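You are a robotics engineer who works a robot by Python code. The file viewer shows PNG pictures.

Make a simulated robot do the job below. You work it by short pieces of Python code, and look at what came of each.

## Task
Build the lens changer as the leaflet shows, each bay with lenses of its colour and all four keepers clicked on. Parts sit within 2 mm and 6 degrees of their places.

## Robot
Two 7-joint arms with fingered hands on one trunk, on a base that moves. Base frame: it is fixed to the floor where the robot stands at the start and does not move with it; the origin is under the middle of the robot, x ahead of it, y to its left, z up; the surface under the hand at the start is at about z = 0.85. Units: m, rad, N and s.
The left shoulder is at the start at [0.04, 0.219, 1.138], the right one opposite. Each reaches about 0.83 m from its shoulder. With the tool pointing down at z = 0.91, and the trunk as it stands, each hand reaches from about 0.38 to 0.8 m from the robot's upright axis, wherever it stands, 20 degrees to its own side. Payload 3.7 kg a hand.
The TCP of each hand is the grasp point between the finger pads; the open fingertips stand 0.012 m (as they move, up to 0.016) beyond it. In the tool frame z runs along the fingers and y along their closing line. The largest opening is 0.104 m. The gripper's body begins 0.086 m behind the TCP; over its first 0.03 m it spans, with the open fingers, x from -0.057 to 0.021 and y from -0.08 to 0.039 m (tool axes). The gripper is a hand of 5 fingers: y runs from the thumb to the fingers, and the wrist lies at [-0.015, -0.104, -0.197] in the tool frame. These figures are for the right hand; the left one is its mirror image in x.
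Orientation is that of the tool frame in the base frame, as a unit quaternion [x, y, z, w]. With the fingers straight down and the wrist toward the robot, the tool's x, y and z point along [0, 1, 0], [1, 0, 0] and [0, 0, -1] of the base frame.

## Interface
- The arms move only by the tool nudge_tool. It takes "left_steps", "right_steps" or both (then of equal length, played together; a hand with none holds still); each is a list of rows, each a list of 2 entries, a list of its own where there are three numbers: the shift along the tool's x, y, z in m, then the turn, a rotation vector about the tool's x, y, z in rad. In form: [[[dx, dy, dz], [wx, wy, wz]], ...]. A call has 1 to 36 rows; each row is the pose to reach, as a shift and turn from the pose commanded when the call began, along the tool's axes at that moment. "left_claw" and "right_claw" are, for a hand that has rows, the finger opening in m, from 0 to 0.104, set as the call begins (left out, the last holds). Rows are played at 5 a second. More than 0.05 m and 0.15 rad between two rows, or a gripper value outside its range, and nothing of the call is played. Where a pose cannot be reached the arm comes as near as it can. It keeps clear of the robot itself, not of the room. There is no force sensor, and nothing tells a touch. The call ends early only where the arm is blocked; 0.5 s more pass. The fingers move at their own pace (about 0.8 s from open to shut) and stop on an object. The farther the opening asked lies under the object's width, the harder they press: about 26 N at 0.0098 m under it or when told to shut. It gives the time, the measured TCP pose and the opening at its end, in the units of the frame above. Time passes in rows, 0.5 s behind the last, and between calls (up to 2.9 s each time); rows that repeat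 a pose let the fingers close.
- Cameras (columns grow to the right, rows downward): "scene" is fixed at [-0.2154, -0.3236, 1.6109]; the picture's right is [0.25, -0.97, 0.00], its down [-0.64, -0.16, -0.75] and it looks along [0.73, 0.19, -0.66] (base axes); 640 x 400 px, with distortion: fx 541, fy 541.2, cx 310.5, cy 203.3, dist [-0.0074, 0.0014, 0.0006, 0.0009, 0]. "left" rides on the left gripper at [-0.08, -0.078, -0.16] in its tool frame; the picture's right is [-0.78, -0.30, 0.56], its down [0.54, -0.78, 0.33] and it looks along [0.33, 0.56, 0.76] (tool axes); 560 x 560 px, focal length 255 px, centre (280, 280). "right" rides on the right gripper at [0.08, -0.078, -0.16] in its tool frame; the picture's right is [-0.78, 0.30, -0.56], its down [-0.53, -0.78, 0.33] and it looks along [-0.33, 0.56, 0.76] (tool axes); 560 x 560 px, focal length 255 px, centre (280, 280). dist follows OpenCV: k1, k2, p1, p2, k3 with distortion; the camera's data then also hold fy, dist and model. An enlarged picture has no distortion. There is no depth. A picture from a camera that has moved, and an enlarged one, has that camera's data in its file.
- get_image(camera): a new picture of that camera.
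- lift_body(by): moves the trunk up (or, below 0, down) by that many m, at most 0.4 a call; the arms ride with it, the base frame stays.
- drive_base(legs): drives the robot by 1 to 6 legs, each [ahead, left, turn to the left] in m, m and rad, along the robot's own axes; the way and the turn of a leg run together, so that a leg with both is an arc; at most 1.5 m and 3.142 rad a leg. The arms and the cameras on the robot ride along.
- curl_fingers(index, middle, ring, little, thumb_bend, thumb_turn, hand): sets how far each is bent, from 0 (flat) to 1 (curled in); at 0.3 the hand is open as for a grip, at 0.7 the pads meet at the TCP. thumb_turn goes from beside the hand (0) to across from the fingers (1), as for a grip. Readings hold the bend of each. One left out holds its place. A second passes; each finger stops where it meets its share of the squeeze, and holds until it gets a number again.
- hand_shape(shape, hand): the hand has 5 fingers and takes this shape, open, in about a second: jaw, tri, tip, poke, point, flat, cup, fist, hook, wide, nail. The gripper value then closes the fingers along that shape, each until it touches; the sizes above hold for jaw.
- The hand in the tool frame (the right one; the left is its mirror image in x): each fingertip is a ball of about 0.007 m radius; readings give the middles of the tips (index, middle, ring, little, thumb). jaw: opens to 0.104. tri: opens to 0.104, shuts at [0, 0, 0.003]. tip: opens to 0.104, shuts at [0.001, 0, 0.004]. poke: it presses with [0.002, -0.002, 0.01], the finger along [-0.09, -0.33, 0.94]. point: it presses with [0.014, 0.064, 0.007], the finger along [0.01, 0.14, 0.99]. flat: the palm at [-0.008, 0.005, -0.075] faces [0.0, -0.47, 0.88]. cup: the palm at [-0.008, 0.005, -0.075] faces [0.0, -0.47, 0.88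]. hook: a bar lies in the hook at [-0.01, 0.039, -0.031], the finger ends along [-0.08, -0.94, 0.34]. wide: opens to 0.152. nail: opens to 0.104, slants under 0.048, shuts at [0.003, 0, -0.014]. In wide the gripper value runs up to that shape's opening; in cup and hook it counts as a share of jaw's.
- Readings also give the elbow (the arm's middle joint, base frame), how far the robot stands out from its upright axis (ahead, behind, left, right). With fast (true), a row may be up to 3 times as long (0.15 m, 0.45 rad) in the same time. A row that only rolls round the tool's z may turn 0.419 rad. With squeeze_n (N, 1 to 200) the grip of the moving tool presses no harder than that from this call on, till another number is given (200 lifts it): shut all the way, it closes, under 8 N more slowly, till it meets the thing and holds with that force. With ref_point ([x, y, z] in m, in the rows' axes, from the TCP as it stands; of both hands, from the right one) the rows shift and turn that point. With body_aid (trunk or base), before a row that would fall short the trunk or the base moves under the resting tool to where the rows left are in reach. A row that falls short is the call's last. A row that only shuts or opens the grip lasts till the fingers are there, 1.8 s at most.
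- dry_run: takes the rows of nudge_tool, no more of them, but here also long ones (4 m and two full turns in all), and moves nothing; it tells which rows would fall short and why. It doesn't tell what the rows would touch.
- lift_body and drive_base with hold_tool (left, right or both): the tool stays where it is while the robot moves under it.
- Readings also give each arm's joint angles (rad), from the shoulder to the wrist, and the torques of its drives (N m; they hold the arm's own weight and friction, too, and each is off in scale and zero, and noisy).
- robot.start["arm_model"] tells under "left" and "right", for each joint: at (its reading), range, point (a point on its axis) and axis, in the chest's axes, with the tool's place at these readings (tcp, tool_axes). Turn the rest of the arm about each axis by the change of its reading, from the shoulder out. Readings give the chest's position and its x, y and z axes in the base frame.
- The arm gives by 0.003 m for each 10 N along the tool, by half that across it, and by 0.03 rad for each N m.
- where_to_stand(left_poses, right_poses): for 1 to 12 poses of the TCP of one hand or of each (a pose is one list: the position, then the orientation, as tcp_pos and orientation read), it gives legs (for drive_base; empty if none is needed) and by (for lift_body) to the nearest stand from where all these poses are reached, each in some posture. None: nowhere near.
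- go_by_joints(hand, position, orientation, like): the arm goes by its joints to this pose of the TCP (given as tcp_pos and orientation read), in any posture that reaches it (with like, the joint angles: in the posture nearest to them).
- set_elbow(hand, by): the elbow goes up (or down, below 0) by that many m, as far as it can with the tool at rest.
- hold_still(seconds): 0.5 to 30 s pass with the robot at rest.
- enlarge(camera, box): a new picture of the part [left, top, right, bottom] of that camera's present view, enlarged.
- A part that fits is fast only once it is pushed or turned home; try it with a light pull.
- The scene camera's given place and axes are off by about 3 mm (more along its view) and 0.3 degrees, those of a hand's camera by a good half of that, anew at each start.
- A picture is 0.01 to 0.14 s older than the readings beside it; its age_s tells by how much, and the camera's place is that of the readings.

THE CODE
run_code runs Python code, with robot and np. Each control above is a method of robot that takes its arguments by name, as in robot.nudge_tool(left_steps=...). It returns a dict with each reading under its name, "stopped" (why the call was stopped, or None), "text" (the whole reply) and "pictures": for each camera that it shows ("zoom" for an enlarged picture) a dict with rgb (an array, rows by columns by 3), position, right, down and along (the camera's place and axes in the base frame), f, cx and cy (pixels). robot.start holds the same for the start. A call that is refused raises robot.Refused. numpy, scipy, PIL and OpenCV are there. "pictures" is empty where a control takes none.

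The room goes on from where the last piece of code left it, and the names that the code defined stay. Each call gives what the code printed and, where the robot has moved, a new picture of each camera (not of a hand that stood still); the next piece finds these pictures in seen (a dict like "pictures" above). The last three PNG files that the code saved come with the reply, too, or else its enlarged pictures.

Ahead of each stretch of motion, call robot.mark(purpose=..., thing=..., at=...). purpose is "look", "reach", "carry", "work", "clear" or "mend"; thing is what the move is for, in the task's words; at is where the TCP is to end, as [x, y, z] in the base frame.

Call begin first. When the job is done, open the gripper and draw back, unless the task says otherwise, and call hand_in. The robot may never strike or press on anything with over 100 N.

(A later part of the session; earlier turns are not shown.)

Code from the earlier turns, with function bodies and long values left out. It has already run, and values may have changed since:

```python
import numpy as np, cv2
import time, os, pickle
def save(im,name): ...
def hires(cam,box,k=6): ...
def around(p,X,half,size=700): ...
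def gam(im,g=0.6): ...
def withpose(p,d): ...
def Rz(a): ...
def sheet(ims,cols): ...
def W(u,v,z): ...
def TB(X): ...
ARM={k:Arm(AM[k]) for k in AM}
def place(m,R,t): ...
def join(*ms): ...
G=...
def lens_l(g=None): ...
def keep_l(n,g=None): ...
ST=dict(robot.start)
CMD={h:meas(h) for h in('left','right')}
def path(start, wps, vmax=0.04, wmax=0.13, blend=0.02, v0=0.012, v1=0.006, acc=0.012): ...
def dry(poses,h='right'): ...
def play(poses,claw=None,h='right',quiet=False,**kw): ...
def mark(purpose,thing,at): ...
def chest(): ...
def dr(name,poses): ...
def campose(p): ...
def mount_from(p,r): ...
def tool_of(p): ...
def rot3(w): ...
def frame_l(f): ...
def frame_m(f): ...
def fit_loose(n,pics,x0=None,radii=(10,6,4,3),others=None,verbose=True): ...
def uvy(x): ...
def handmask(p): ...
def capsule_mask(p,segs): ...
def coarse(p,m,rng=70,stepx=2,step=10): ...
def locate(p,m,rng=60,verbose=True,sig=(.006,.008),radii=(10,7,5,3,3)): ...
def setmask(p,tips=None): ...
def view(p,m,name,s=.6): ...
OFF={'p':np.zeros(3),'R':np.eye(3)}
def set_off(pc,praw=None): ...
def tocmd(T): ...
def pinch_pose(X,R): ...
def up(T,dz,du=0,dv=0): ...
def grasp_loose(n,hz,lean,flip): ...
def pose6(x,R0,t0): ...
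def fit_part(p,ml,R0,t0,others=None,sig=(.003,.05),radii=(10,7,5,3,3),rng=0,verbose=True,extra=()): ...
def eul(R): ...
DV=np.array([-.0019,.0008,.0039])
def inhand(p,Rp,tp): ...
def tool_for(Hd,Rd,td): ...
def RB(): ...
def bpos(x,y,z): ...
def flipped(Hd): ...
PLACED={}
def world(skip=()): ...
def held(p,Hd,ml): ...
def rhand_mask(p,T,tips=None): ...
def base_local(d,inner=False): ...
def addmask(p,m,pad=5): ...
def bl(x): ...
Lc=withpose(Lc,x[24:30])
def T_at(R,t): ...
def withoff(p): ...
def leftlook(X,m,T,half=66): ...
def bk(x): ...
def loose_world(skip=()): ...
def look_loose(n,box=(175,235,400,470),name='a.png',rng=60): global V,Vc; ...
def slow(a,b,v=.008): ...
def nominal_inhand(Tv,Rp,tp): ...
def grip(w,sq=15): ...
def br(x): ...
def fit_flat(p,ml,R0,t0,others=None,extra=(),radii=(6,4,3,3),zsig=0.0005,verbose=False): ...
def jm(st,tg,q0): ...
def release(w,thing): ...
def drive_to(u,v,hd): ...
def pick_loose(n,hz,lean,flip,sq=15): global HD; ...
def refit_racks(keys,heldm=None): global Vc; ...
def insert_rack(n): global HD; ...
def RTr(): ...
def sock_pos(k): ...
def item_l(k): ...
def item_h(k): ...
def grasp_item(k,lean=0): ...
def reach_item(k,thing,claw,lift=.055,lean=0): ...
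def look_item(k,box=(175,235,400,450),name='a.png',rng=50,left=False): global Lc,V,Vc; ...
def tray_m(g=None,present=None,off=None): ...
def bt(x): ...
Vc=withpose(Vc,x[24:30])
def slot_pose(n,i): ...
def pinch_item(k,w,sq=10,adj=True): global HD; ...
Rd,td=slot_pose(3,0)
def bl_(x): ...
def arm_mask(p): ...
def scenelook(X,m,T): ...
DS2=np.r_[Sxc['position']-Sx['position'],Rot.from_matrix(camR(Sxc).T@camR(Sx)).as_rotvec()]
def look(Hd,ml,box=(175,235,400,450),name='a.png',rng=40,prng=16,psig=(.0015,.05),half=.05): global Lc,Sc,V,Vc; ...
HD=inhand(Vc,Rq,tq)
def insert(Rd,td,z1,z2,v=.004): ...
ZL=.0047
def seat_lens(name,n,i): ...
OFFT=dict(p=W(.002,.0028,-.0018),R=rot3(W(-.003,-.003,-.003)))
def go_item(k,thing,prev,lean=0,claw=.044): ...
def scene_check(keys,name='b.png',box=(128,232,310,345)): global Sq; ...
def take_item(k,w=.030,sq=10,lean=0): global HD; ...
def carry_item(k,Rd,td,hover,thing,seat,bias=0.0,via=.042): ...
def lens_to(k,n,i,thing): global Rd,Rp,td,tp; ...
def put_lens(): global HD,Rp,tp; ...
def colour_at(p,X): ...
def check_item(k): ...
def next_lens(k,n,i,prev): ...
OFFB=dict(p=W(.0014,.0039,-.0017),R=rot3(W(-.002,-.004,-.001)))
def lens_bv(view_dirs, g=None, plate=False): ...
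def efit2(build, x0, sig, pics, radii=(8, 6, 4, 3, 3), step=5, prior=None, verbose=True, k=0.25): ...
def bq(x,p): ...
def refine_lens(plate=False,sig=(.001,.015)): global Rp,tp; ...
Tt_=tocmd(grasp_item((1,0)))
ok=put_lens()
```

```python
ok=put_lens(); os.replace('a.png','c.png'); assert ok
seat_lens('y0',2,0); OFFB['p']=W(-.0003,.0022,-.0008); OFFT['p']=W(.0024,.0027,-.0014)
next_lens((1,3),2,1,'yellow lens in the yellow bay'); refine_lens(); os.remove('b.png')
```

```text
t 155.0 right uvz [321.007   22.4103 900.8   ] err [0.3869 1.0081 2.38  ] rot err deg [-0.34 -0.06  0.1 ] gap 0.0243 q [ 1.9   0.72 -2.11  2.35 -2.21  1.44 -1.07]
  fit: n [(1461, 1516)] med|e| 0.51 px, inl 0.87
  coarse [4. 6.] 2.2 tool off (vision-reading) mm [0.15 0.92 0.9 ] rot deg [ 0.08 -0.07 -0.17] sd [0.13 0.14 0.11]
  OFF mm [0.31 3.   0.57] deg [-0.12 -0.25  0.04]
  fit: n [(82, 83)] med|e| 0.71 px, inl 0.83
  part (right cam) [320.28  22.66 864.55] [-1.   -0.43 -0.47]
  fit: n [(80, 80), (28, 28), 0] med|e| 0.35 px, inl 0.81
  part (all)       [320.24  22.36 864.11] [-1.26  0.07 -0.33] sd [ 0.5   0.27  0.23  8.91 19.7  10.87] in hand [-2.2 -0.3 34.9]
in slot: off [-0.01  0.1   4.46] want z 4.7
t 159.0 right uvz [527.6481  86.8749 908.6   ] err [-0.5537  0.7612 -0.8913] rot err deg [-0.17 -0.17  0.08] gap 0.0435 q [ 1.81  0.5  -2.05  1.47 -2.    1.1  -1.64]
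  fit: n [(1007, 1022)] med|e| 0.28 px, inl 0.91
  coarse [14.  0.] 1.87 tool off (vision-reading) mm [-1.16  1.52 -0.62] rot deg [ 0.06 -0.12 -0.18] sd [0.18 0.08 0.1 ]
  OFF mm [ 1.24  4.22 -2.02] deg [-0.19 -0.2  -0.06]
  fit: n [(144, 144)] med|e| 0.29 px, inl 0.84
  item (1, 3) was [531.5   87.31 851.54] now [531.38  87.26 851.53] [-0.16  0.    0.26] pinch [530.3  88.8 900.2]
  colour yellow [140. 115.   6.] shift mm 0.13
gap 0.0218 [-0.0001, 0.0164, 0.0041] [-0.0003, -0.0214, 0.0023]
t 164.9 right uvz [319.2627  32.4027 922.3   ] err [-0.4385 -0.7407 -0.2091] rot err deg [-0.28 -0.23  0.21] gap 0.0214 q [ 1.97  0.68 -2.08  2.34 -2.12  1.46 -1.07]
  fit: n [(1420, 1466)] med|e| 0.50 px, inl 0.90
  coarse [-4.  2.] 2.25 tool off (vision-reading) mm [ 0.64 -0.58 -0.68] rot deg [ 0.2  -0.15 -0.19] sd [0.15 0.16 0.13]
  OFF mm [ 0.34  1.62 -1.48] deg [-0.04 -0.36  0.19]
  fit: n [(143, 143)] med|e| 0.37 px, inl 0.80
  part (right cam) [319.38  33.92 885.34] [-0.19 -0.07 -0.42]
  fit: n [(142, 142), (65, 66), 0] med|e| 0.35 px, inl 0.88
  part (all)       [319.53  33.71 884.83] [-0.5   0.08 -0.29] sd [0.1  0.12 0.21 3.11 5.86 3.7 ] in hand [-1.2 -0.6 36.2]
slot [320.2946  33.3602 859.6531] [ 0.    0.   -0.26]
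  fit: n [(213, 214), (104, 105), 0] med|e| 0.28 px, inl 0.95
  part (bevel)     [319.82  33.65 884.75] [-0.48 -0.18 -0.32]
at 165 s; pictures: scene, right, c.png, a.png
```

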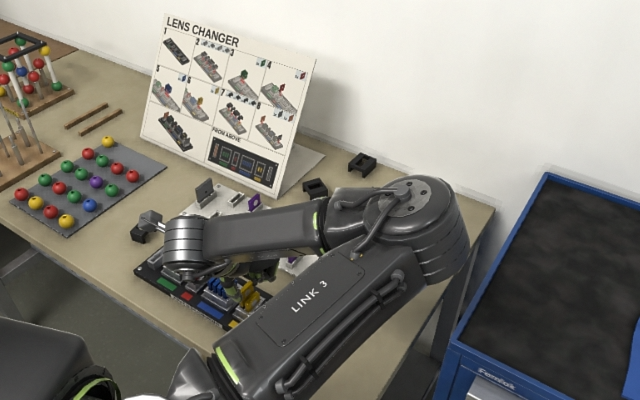

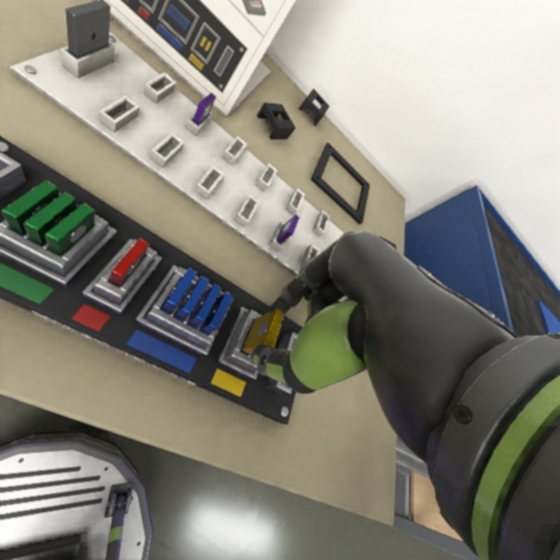

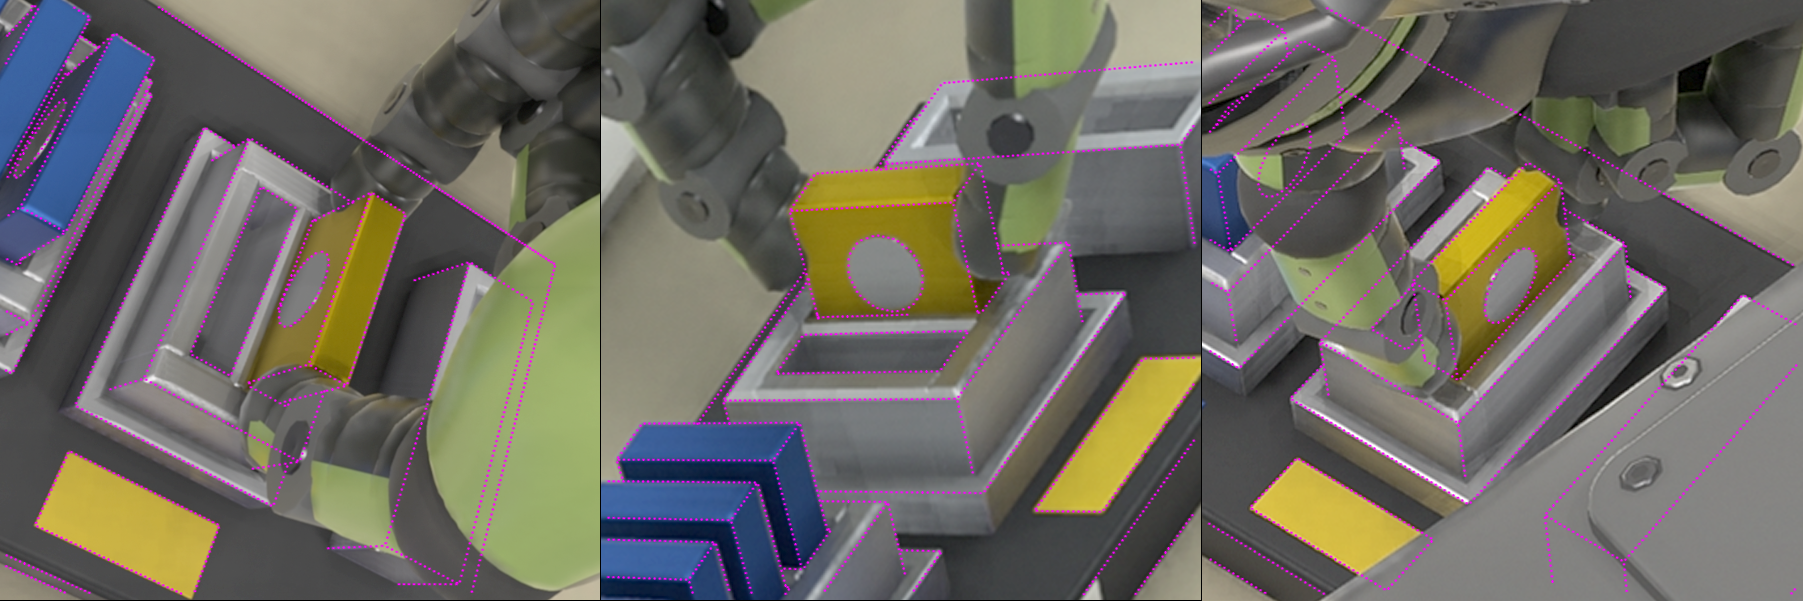

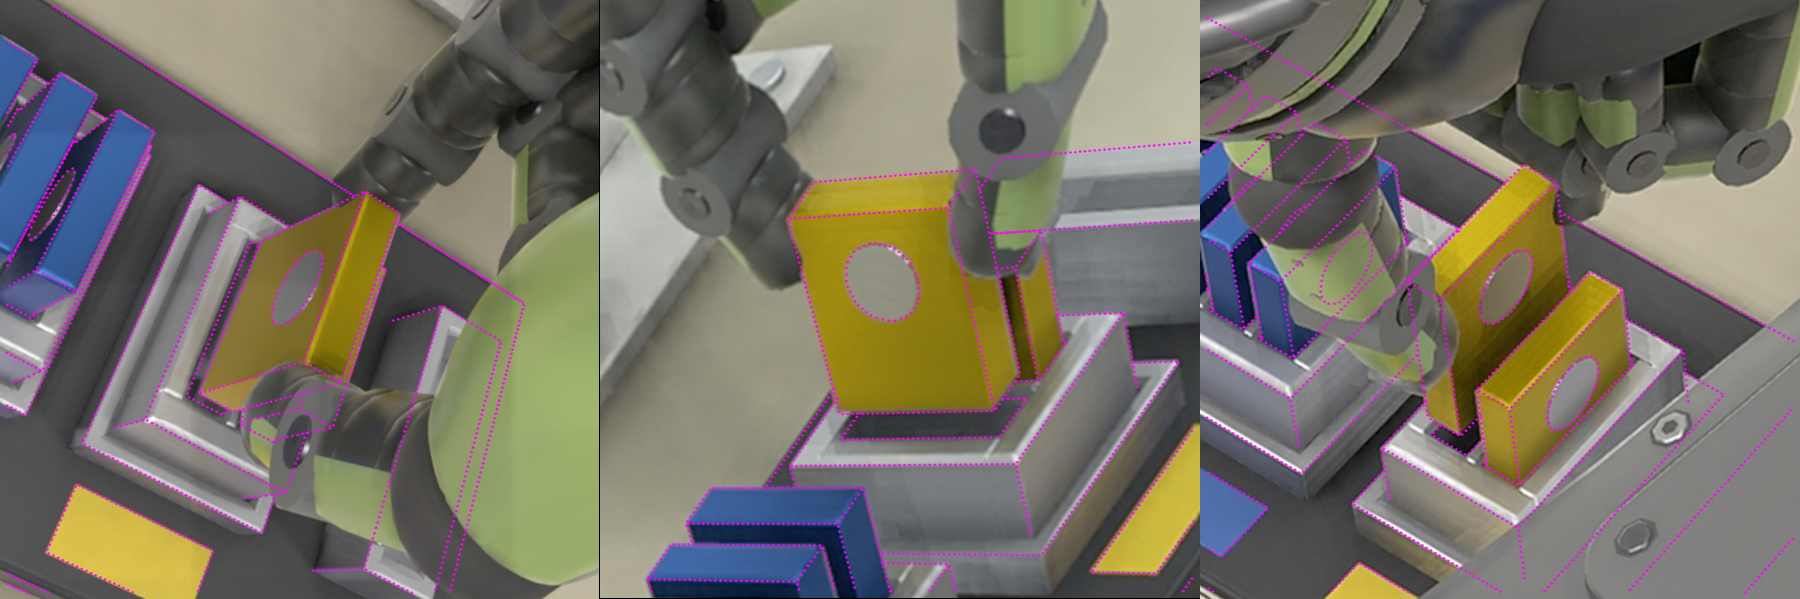

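```python
ok=put_lens(); os.replace('a.png','c.png'); assert ok
seat_lens('y1',2,1)
release(.057,'yellow lens in the yellow bay')
OFF.update(p=W(.002,.0045,-.0015),R=rot3(W(-.002,-.003,-.002))); c0=CMD['right']
KZ=.014
Tg=tocmd(grasp_loose('k2',KZ,0,0)); Th=up(Tg,.03)
mark('reach','keeper for the yellow bay',Tg[0])
z=c0[0][2]+.045
pl=path(c0,[up(c0,.045),up(Tg,z-Tg[0][2]),Th],blend=.022,v0=.006,v1=.005); dry(pl); play(pl)
look_loose('k2',box=(175,235,400,470))
Sq=withpose(hires('scene',[128,232,310,345]),DS2); arm_mask(rhand_mask(Sq,tool_of(Vc))); view(Sq,world(),'b.png',1)
```

```text
t 166.4 right uvz [322.0139  32.4246 902.8   ] err [ 1.7284 -0.1215  1.8829] rot err deg [-0.11  0.12 -0.1 ] gap 0.0222 q [ 1.91  0.68 -2.1   2.33 -2.19  1.44 -1.04]
  fit: n [(1551, 1602)] med|e| 0.59 px, inl 0.87
  coarse [0. 8.] 2.32 tool off (vision-reading) mm [0.83 0.61 0.58] rot deg [ 0.18 -0.12 -0.13] sd [0.12 0.13 0.1 ]
  OFF mm [ 1.17  2.23 -0.9 ] deg [ 0.   -0.09 -0.25]
  fit: n [(84, 84)] med|e| 0.69 px, inl 0.79
  part (right cam) [320.82  33.98 864.32] [ 0.64 -0.16 -0.6 ]
  fit: n [(85, 85), (31, 32), 0] med|e| 0.51 px, inl 0.84
  part (all)       [320.6   34.05 864.65] [ 0.42 -0.06 -0.24] sd [ 0.35  0.27  0.25  7.86 14.3   7.92] in hand [-1.2 -0.7 35.4]
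in slot: off [0.31 0.69 4.99] want z 4.7
12 rows; every row is in reach
right fingertips at the last pose, as now bent (base frame): [[0.478, 0.185, 0.895], [0.437, 0.182, 0.946], [0.431, 0.167, 0.955], [0.428, 0.156, 0.962], [0.406, 0.197, 0.896]]
t 170.8 right uvz [353.6956 328.7069 898.2   ] err [ 1.0825  1.1323 -0.6812] rot err deg [ 0.04 -0.13  0.17] gap 0.0579 q [ 1.61 -0.11 -1.77  1.28 -2.13  1.41 -1.48]
  fit: n [(817, 828)] med|e| 0.50 px, inl 0.80
  coarse [12. -2.] 1.98 tool off (vision-reading) mm [-0.92  0.7  -1.29] rot deg [-0.04 -0.4  -0.16] sd [0.23 0.16 0.21]
  OFF mm [ 1.08  5.2  -2.79] deg [-0.09 -0.56 -0.14]
  fit: n [(326, 330)] med|e| 0.29 px, inl 0.88
   k2 was [355.8 330.7   9.6] now [355.7 330.7   9.7]
  pinch [354.9 331.4 888.8]
at 171 s; pictures: scene, right, c.png, a.png, b.png
```

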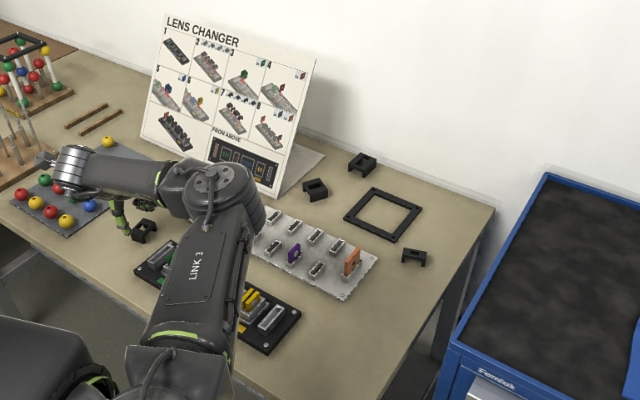

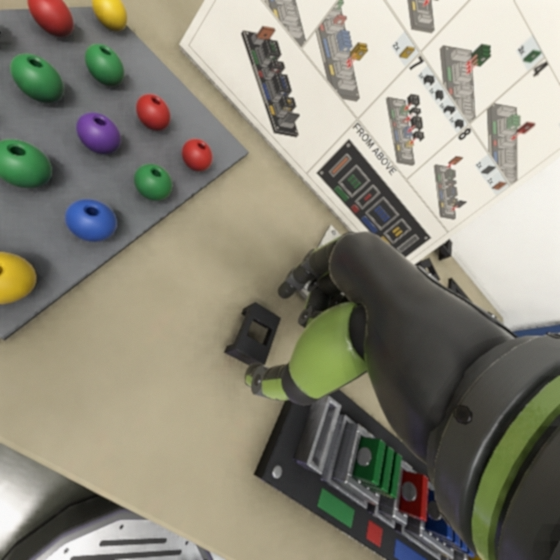

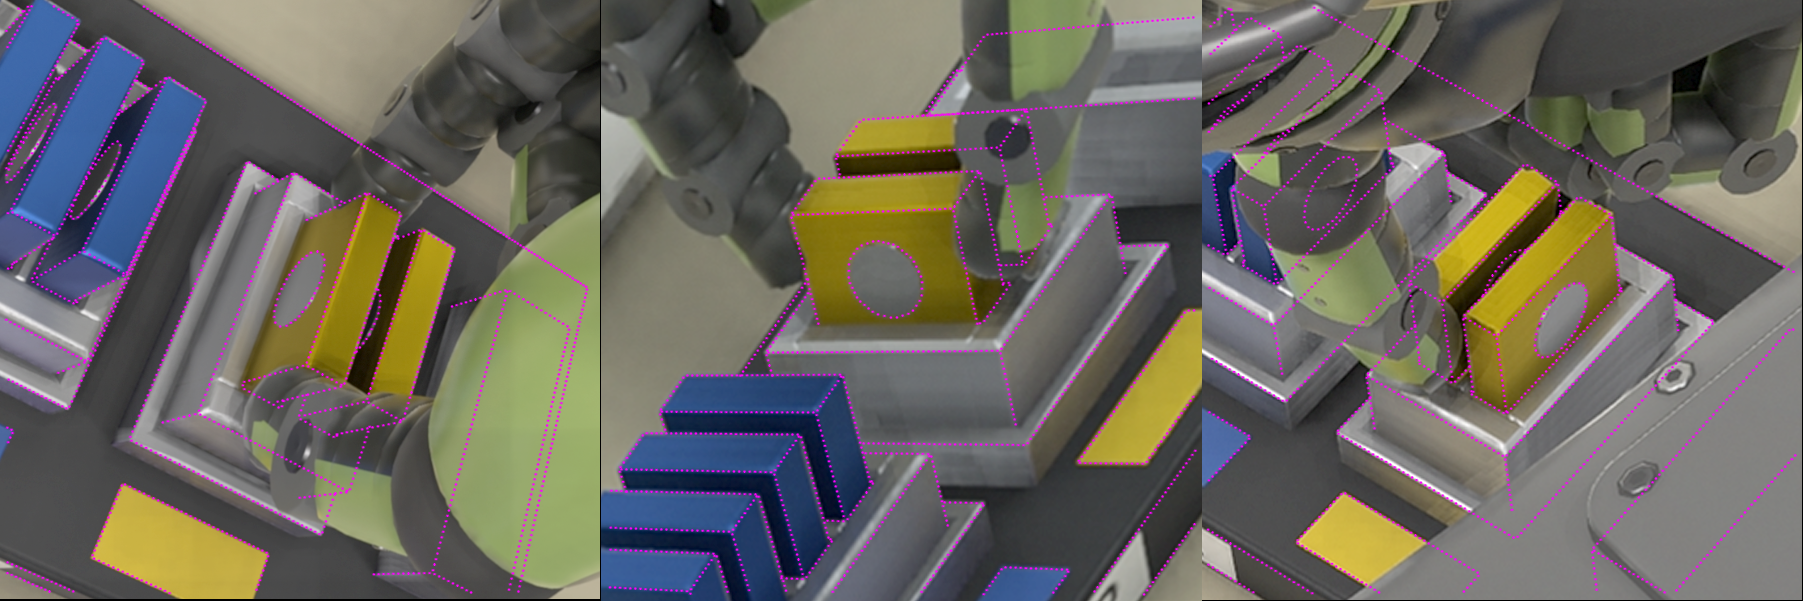

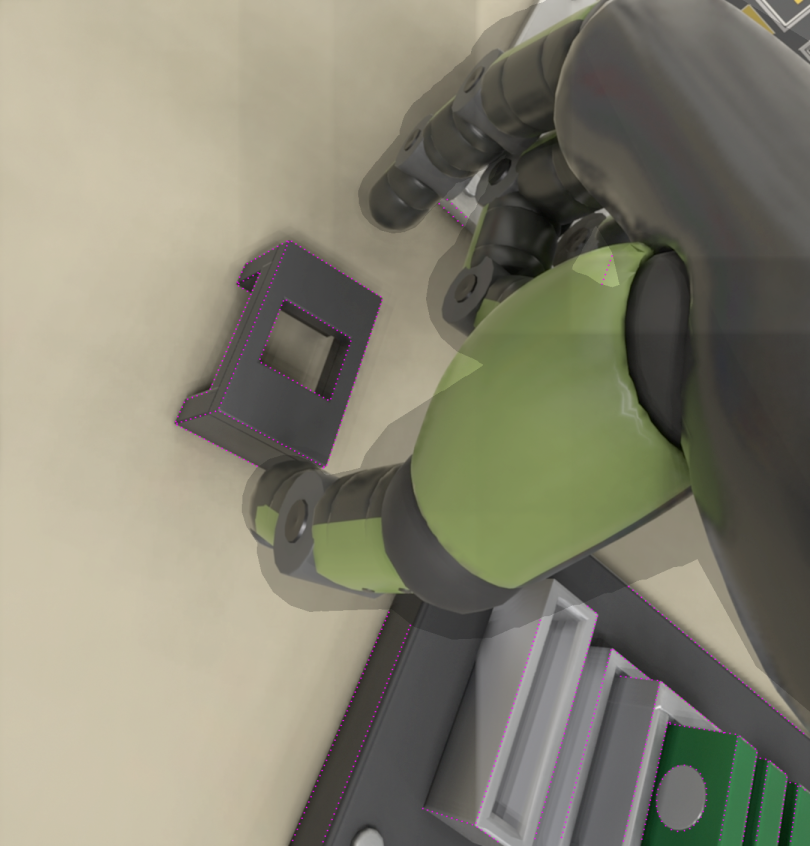

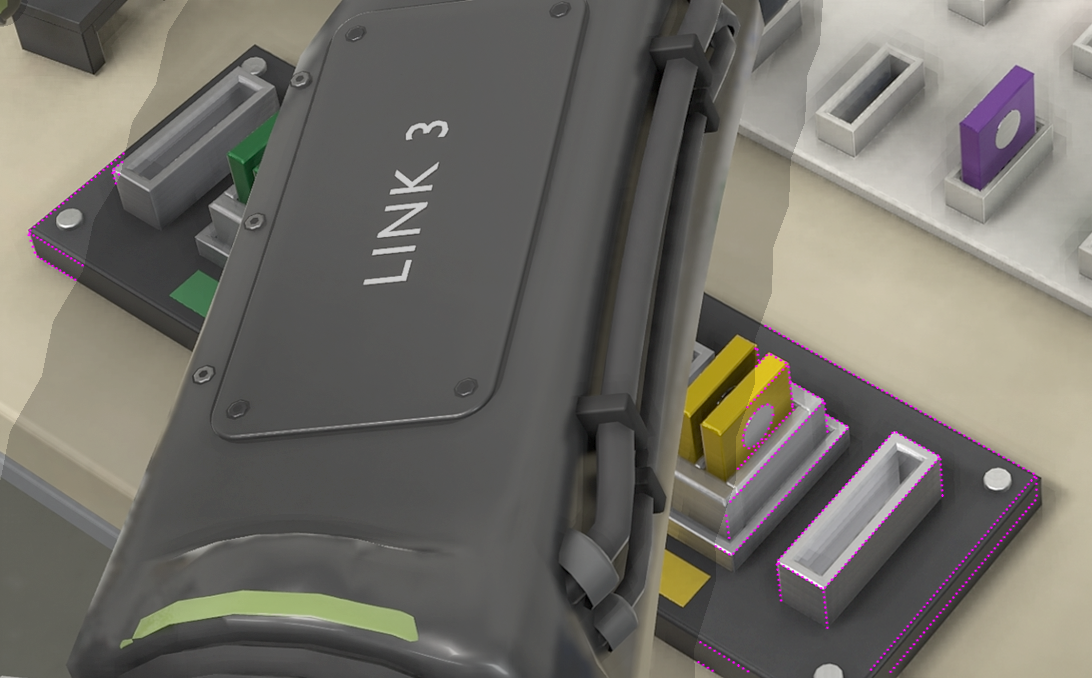

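```python
def arm_mask(p):
    c,Rc=chest(); _,_,P,A=ARM['right'].fk(np.array(ST['right_joint angles'])); P=P@Rc.T+c
    m=capsule_mask(p,[(P[1],(P[1]+P[3])/2,.047),((P[1]+P[3])/2,P[3],.047),(P[3],(P[3]+P[5])/2,.044),((P[3]+P[5])/2,P[5],.036)])
    p['mask']=m|(p['mask'] if p.get('mask') is not None else False); return p
def rhand_mask(p,T,tips=None):
    tips=np.array(tips if tips is not None else ST['right_fingertips']); t,R=T; w=lambda x:t+R@(np.array(x)+DV)
    i,th=tips[0],tips[4]; ty=th[1]
    segs=[(w(th),w(th+[0,-.008,-.016]),.0088),(w(th+[0,-.008,-.016]),w([0,ty*.6-.021,-.042]),.0105),(w([0,ty*.6-.019,-.05]),w([0,-.03,-.085]),.016),
          (w(i),w(i+[.002,.008,-.018]),.008),(w(i+[.002,.008,-.018]),w([.006,i[1]*.5+.025,-.045]),.0105),(w([.006,i[1]*.5+.025,-.045]),w([.008,.03,-.08]),.012),
          (w([-.01,.006,-.04]),w([-.01,.03,-.045]),.011),(w([-.01,.006,-.04]),w([-.04,.0,-.055]),.012),(w([-.018,0,-.095]),w([-.015,-.06,-.14]),.038),(w([-.015,-.06,-.14]),w([-.015,-.104,-.197]),.045),(w([.0,-.09,-.18]),w([.08,-.082,-.168]),.022)]
    p['mask']=capsule_mask(p,segs); return p
Sq['mask']=None; arm_mask(Sq)
ml,R,t=PLACED['r2']; Rn,tn=fit_flat(Sq,ml,R,t,world(['r2']),zsig=.0001,verbose=True); print('r2',TB(t)*1000,eul(R),'->',TB(tn)*1000,eul(Rn))
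KS=.0214
def keeper_seat(n):
    ml,R,t=PLACED['r%d'%n]; return R,t+[0,0,KS]
pick_loose('k2',KZ,0,0,sq=22)
def carry_keeper(n,thing,pre=()):
    global Rd,td
    Rd,td=keeper_seat(n); OFF.update(OFFB); c0=CMD['right']; Th=T_at(Rd,td+[0,0,.024])
    mark('carry',thing,T_at(Rd,td)[0]); z=Th[0][2]+.028
    pl=path(c0,(list(pre) or [up(c0,z-c0[0][2])])+[up(Th,z-Th[0][2]),Th],blend=.022,v0=.006,v1=.004); dry(pl); play(pl)
OFFB['p']=W(0,.002,-.0011)
carry_keeper(2,'keeper onto the yellow bay')
Rp,tp=look(HD,keep_l(2),prng=24,rng=50,half=.055); print('seat',TB(td)*1000,eul(Rd))
```

```text
fit: n [(67, 71)] med|e| 0.50 px, inl 0.67
r2 [320.2695  27.8102 859.6531] [ 0.    0.   -0.26] -> [320.3179  27.9724 859.6529] [ 0.    0.   -0.11]
t 171.7 right uvz [354.9364 326.7069 869.    ] err [ 1.4171 -0.1691 -1.1676] rot err deg [-0.37 -0.13 -0.08] gap 0.0579 q [ 1.48 -0.1  -1.68  1.25 -2.27  1.45 -1.52]
gap 0.0362 [0.0012, 0.0253, 0.0038] [0.0, -0.028, 0.0042]
13 rows; every row is in reach
right fingertips at the last pose, as now bent (base frame): [[0.334, -0.089, 0.924], [0.304, -0.088, 0.98], [0.296, -0.102, 0.988], [0.292, -0.113, 0.994], [0.285, -0.072, 0.925]]
t 176.2 right uvz [319.2819  28.1648 927.5   ] err [-0.0944  0.8505  0.0469] rot err deg [-0.29  0.32  0.22] gap 0.035 q [ 1.56  0.79 -1.62  2.35 -2.22  1.74 -1.28]
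  fit: n [(1272, 1328)] med|e| 0.44 px, inl 0.87
  coarse [2. 4.] 2.26 tool off (vision-reading) mm [ 0.26  0.15 -0.59] rot deg [ 0.18 -0.21 -0.15] sd [0.17 0.18 0.14]
  OFF mm [ 0.26  2.15 -1.69] deg [0.   0.12 0.02]
  fit: n [(281, 286)] med|e| 0.51 px, inl 0.91
  part (right cam) [320.27  29.8  904.23] [0.78 0.04 0.06]
  fit: n [(281, 286), (112, 118), (79, 80)] med|e| 0.53 px, inl 0.83
  part (all)       [320.42  29.81 903.75] [ 1.15  0.14 -0.11] sd [0.06 0.08 0.09 3.01 2.32 1.99] in hand [ 0.3  0.9 22. ]
seat [320.2695  27.8102 881.0531] [ 0.    0.   -0.26]
at 176 s; pictures: scene, right, a.png
```

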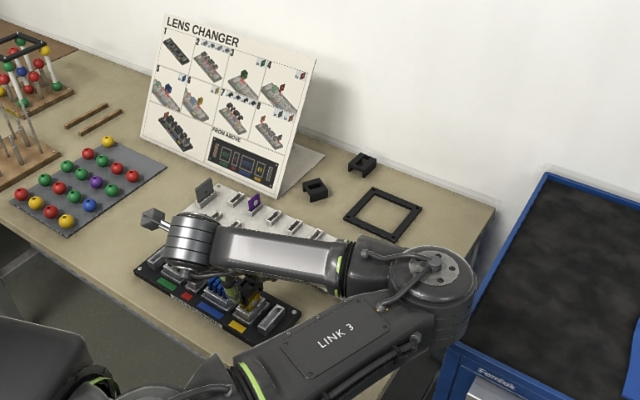

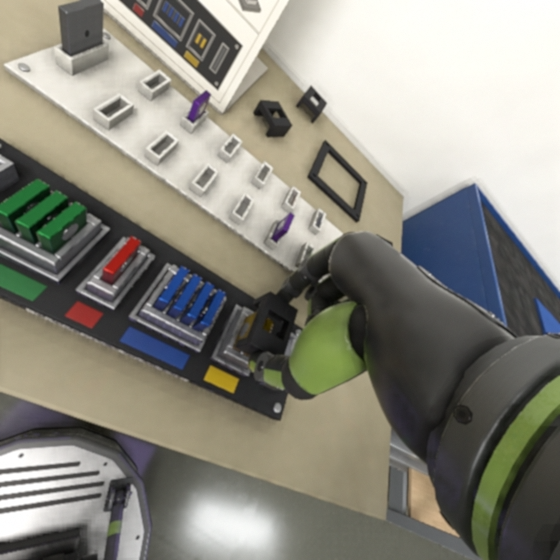

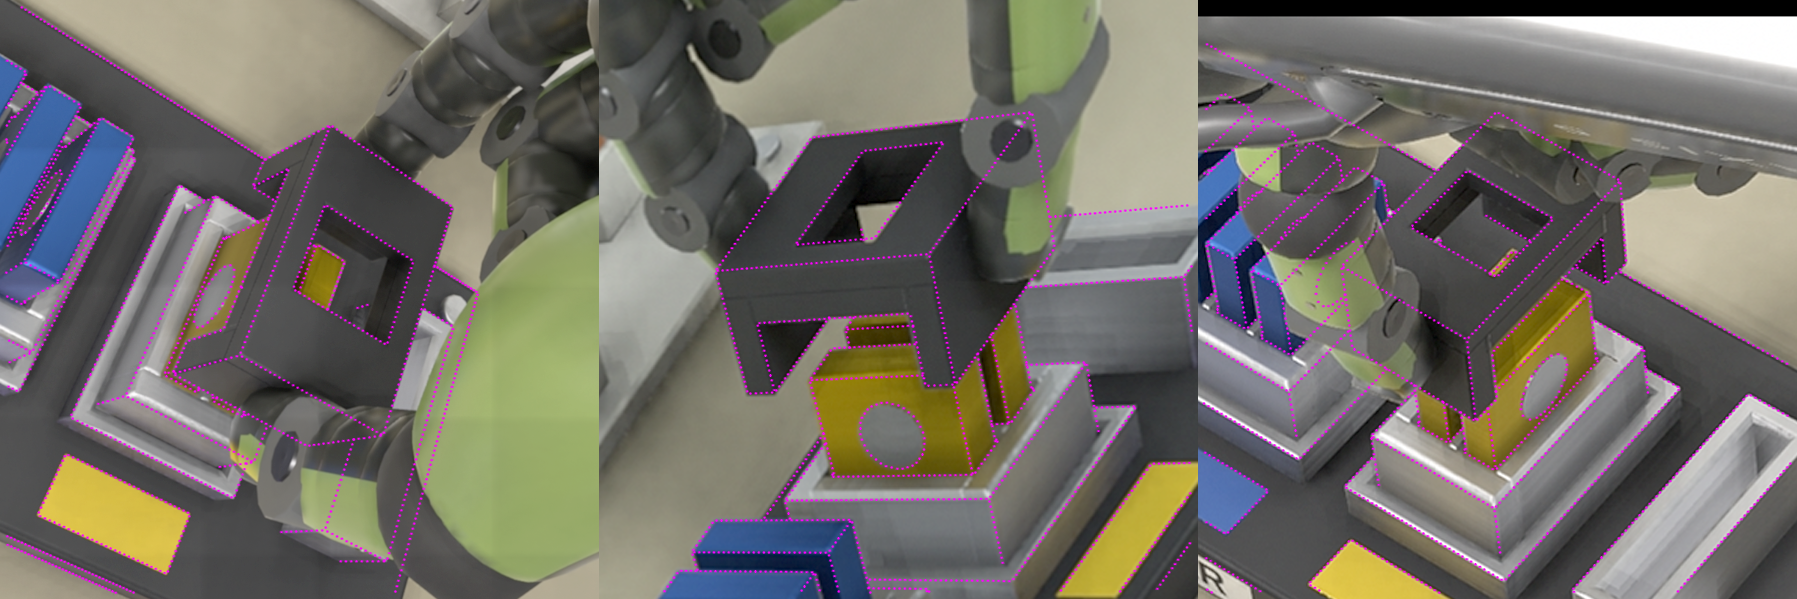

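```python
LN={3:['g0','g1','g2'],1:['red'],4:['b0','b1','b2','b3'],2:['y0','y1']}
def refit_bay(n,heldm,pics=None):
    pics=pics or [Vc,Lc,Sc]; k='r%d'%n; ml,R,t=PLACED[k]
    R,t=fit_flat(pics[0],ml,R,t,join(world([k]),heldm),pics[1:],(5,4,3,3),zsig=.0001,verbose=True); PLACED[k]=(ml,R,t); print('  ',k,(TB(t)*1000).round(2),eul(R)[2])
    tops=[]
    for i,j in enumerate(LN[n]):
        R0,t0=slot_pose(n,i); t0=t0+[0,0,ZL+.0002]
        Rl,tl,sd=fit_part(pics[0],lens_l(),R0,t0,others=join(world([j]),heldm),sig=(.0003,.012),radii=(5,4,3,3),extra=pics[1:],verbose=False)
        PLACED[j]=(lens_l(),Rl,tl); top=tl+Rl@[0,0,G['lh']]; tops.append(top); print('   ',j,'top',(TB(top)*1000).round(2),eul(Rl))
    c=(tops[0]+tops[-1])/2; print('   stack centre - rack centre',(TB(c-t)*1000).round(2)[:2]); return c
cs=refit_bay(2,place(keep_l(2),Rp,tp))
Rd,td=keeper_seat(2); td=np.r_[(td[:2]+cs[:2])/2,td[2]]
HD=inhand(Vc,Rp,tp)
insert(Rd,td,.0205,0.0,v=.004)
Rp,tp=look(HD,keep_l(2),prng=0,half=.055); print('off seat',(TB(tp-td)*1000).round(2)); print(ST['right_joint torques'],TB(ST['right_elbow']))
```

```text
fit: n [(125, 138), (66, 68), (74, 74)] med|e| 0.43 px, inl 0.82
   r2 [320.41  27.84 859.68] -0.19
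    y0 top [320.52  22.18 899.81] [ 0.11  0.1  -0.36]
    y1 top [320.37  33.43 899.76] [ 0.09 -0.12  0.44]
   stack centre - rack centre [ 0.04 -0.03]
t 177.9 right uvz [319.3461  26.4897 907.1   ] err [0.0207 0.7226 2.3167] rot err deg [-0.02 -0.19 -0.27] gap 0.035 q [ 1.52  0.78 -1.66  2.34 -2.29  1.74 -1.25]
  fit: n [(1394, 1447)] med|e| 0.47 px, inl 0.88
  coarse [-4.  8.] 2.16 tool off (vision-reading) mm [0.61 0.43 1.56] rot deg [ 0.26 -0.12 -0.2 ] sd [0.13 0.13 0.12]
  OFF mm [ 0.87  2.58 -0.12] deg [ 0.26 -0.29 -0.4 ]
  fit: n [(278, 285)] med|e| 0.24 px, inl 0.87
  part (right cam) [320.51  28.58 883.72] [-0.05 -0.03 -0.96]
  fit: n [(279, 286), (105, 108), (63, 66)] med|e| 0.41 px, inl 0.88
  part (all)       [320.65  28.44 883.4 ] [-0.05 -0.05 -0.93] sd [0.05 0.08 0.09 2.82 2.21 1.91] in hand [ 0.4  0.4 21.3]
off seat [0.23 0.61 2.33]
[16.01, -0.55, 7.31, -0.48, -1.04, -0.05, -0.17] [ 0.2931 -0.2686  1.1271]
at 178 s; pictures: scene, right, a.png
```

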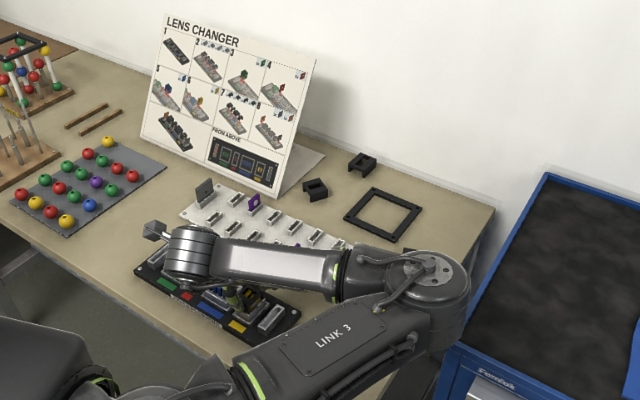

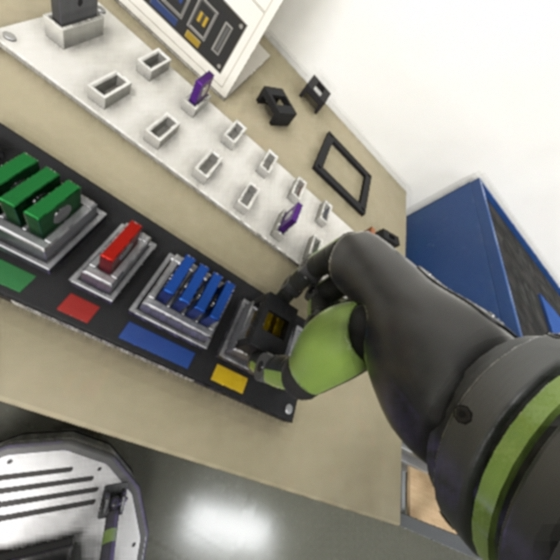

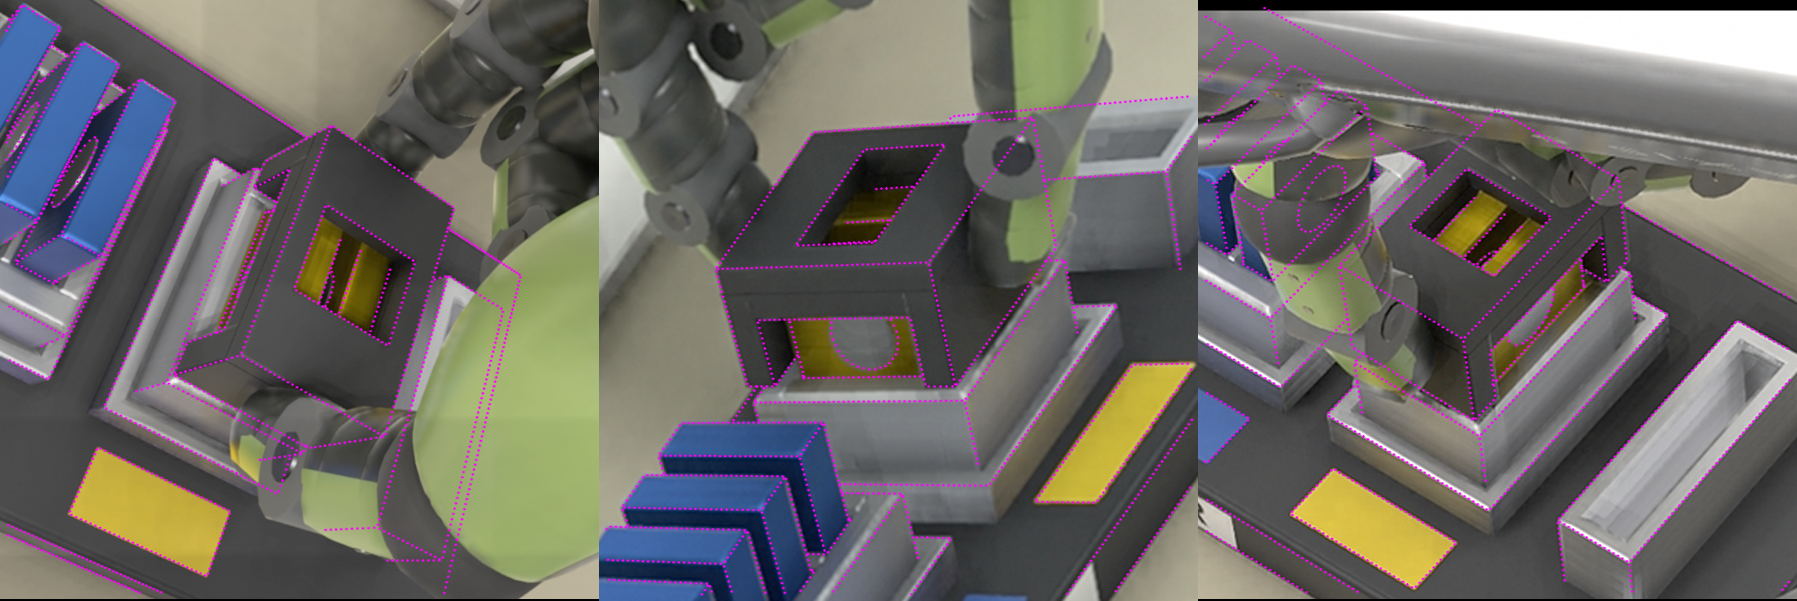

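```python
mark('work','click the keeper on the yellow bay',CMD['right'][0]-[0,0,.004])
c0=CMD['right']; Tn=(c0[0]+W(-.0002,-.0004,-.004),Rz(np.radians(.5))@c0[1])
play(path(c0,[Tn],v0=.001,v1=.001,vmax=.0013))
OFF['p']=OFF['p']+[0,0,.001]
Rp,tp=look(inhand(Vc,Rp,tp),keep_l(2),prng=12,half=.04); print('off seat',(TB(tp-td)*1000).round(2)); print(ST['right_joint torques'],ST['right_fingertips'])
```

```text
t 178.7 right uvz [319.7354  25.9912 905.    ] err [0.61   0.6241 4.2167] rot err deg [ 0.01 -0.35 -0.36] gap 0.0349 q [ 1.52  0.78 -1.67  2.34 -2.3   1.73 -1.26]
  fit: n [(1409, 1449)] med|e| 0.51 px, inl 0.88
  coarse [-2. -2.] 2.14 tool off (vision-reading) mm [-0.43  0.07  1.62] rot deg [ 0.19 -0.09 -0.11] sd [0.13 0.13 0.12]
  OFF mm [0.45 2.65 2.5 ] deg [ 0.29 -0.3  -0.38]
  fit: n [(284, 291)] med|e| 0.29 px, inl 0.86
  part (right cam) [319.95  28.19 882.65] [ 0.18  0.16 -0.96]
  fit: n [(281, 288), (110, 111), (54, 58)] med|e| 0.45 px, inl 0.88
  part (all)       [320.14  28.07 882.29] [ 0.25  0.09 -0.87] sd [0.06 0.09 0.1  2.83 2.25 1.95] in hand [ 0.3  0.5 21. ]
off seat [-0.29  0.24  1.21]
[12.64, 0.03, 4.84, -0.16, -0.45, -0.3, -0.14] [[0.0012, 0.0253, 0.0038], [-0.0089, -0.003, -0.0591], [-0.0243, -0.0057, -0.065], [-0.0366, -0.0054, -0.0696], [0.0003, -0.0282, 0.0025]]
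at 179 s; pictures: scene, a.png
```

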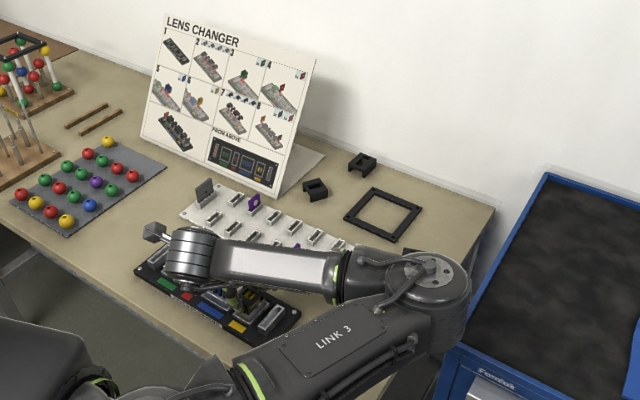

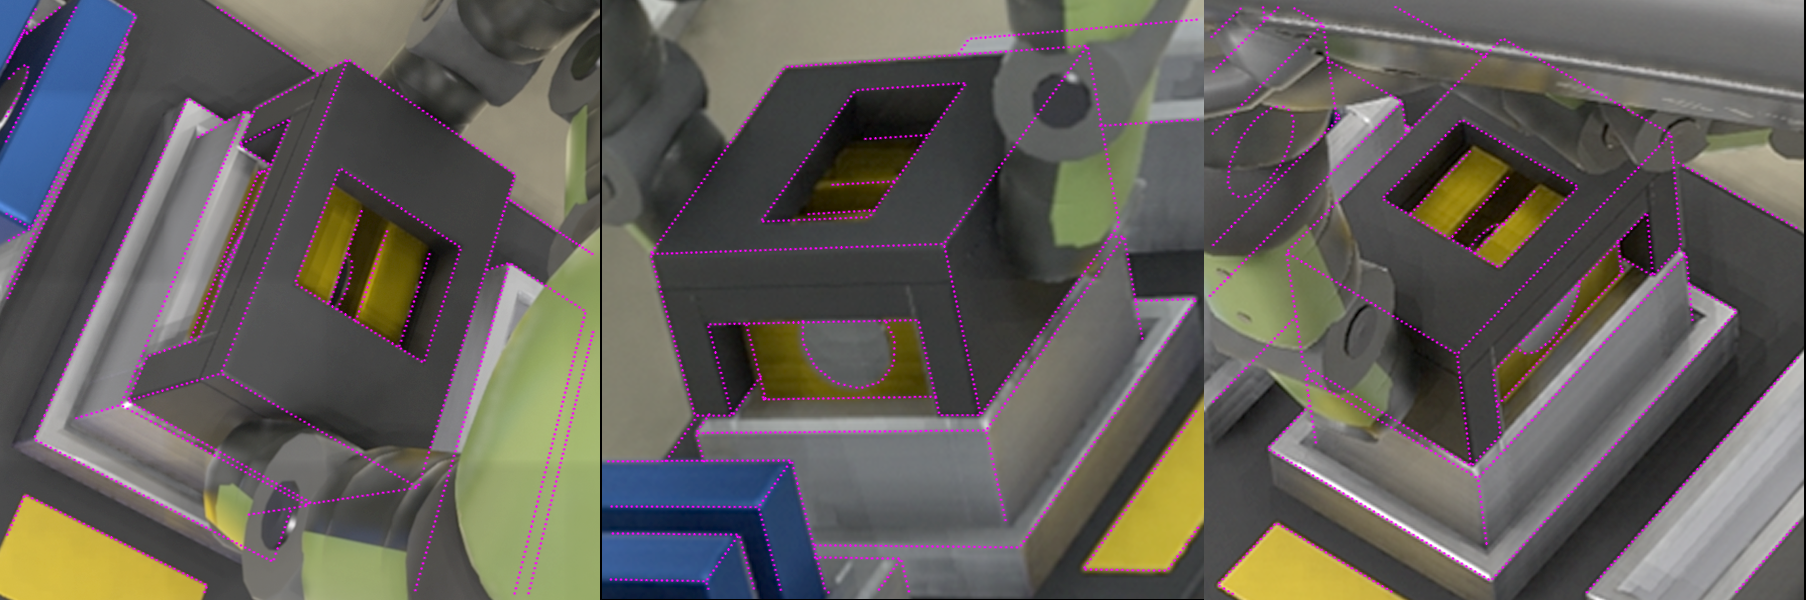

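```python
c0=CMD['right']; Tn=(c0[0]+W(0,0,-.003),c0[1])
play(path(c0,[Tn],v0=.001,v1=.001,vmax=.0013))
OFF['p']=OFF['p']+[0,0,.002]
Rp,tp=look(inhand(Vc,Rp,tp),keep_l(2),prng=12,half=.04); print('off seat',(TB(tp-td)*1000).round(2)); print(ST['right_joint torques'],ST['right_fingertips'][0],ST['right_fingertips'][4])
X=td+Rd@np.array([-.019,.0145,0]); X2=td+Rd@np.array([-.019,-.0145,0])
save(sheet([gam(around(Lc,X,.014,600)['rgb'],.5),gam(around(Sc,X2,.014,600)['rgb'],.5),gam(around(Vc,X,.014,600)['rgb'],.5)],3),'b.png')
```

```text
t 179.8 right uvz [319.9785  26.502  904.6   ] err [0.853  1.1349 6.8167] rot err deg [ 0.17 -0.32 -0.36] gap 0.0349 q [ 1.51  0.78 -1.67  2.34 -2.31  1.73 -1.26]
  fit: n [(1433, 1473)] med|e| 0.58 px, inl 0.86
  coarse [2. 4.] 2.36 tool off (vision-reading) mm [0.22 0.52 0.28] rot deg [ 0.22 -0.14 -0.11] sd [0.13 0.13 0.12]
  OFF mm [0.67 3.17 4.78] deg [ 0.43 -0.44 -0.47]
  fit: n [(279, 288)] med|e| 0.28 px, inl 0.86
  part (right cam) [319.97  28.17 882.52] [ 0.12  0.13 -0.98]
  fit: n [(278, 287), (109, 109), (50, 54)] med|e| 0.39 px, inl 0.87
  part (all)       [320.07  28.1  882.32] [ 0.14  0.1  -0.92] sd [0.06 0.09 0.09 2.86 2.26 1.92] in hand [-0.2  0.2 20.2]
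off seat [-0.36  0.27  1.25]
[10.51, -0.8, 3.37, -0.62, 0.09, -0.61, -0.22] [0.0007, 0.025, 0.0045] [0.0003, -0.0282, 0.0025]
at 180 s; pictures: scene, a.png, b.png
```

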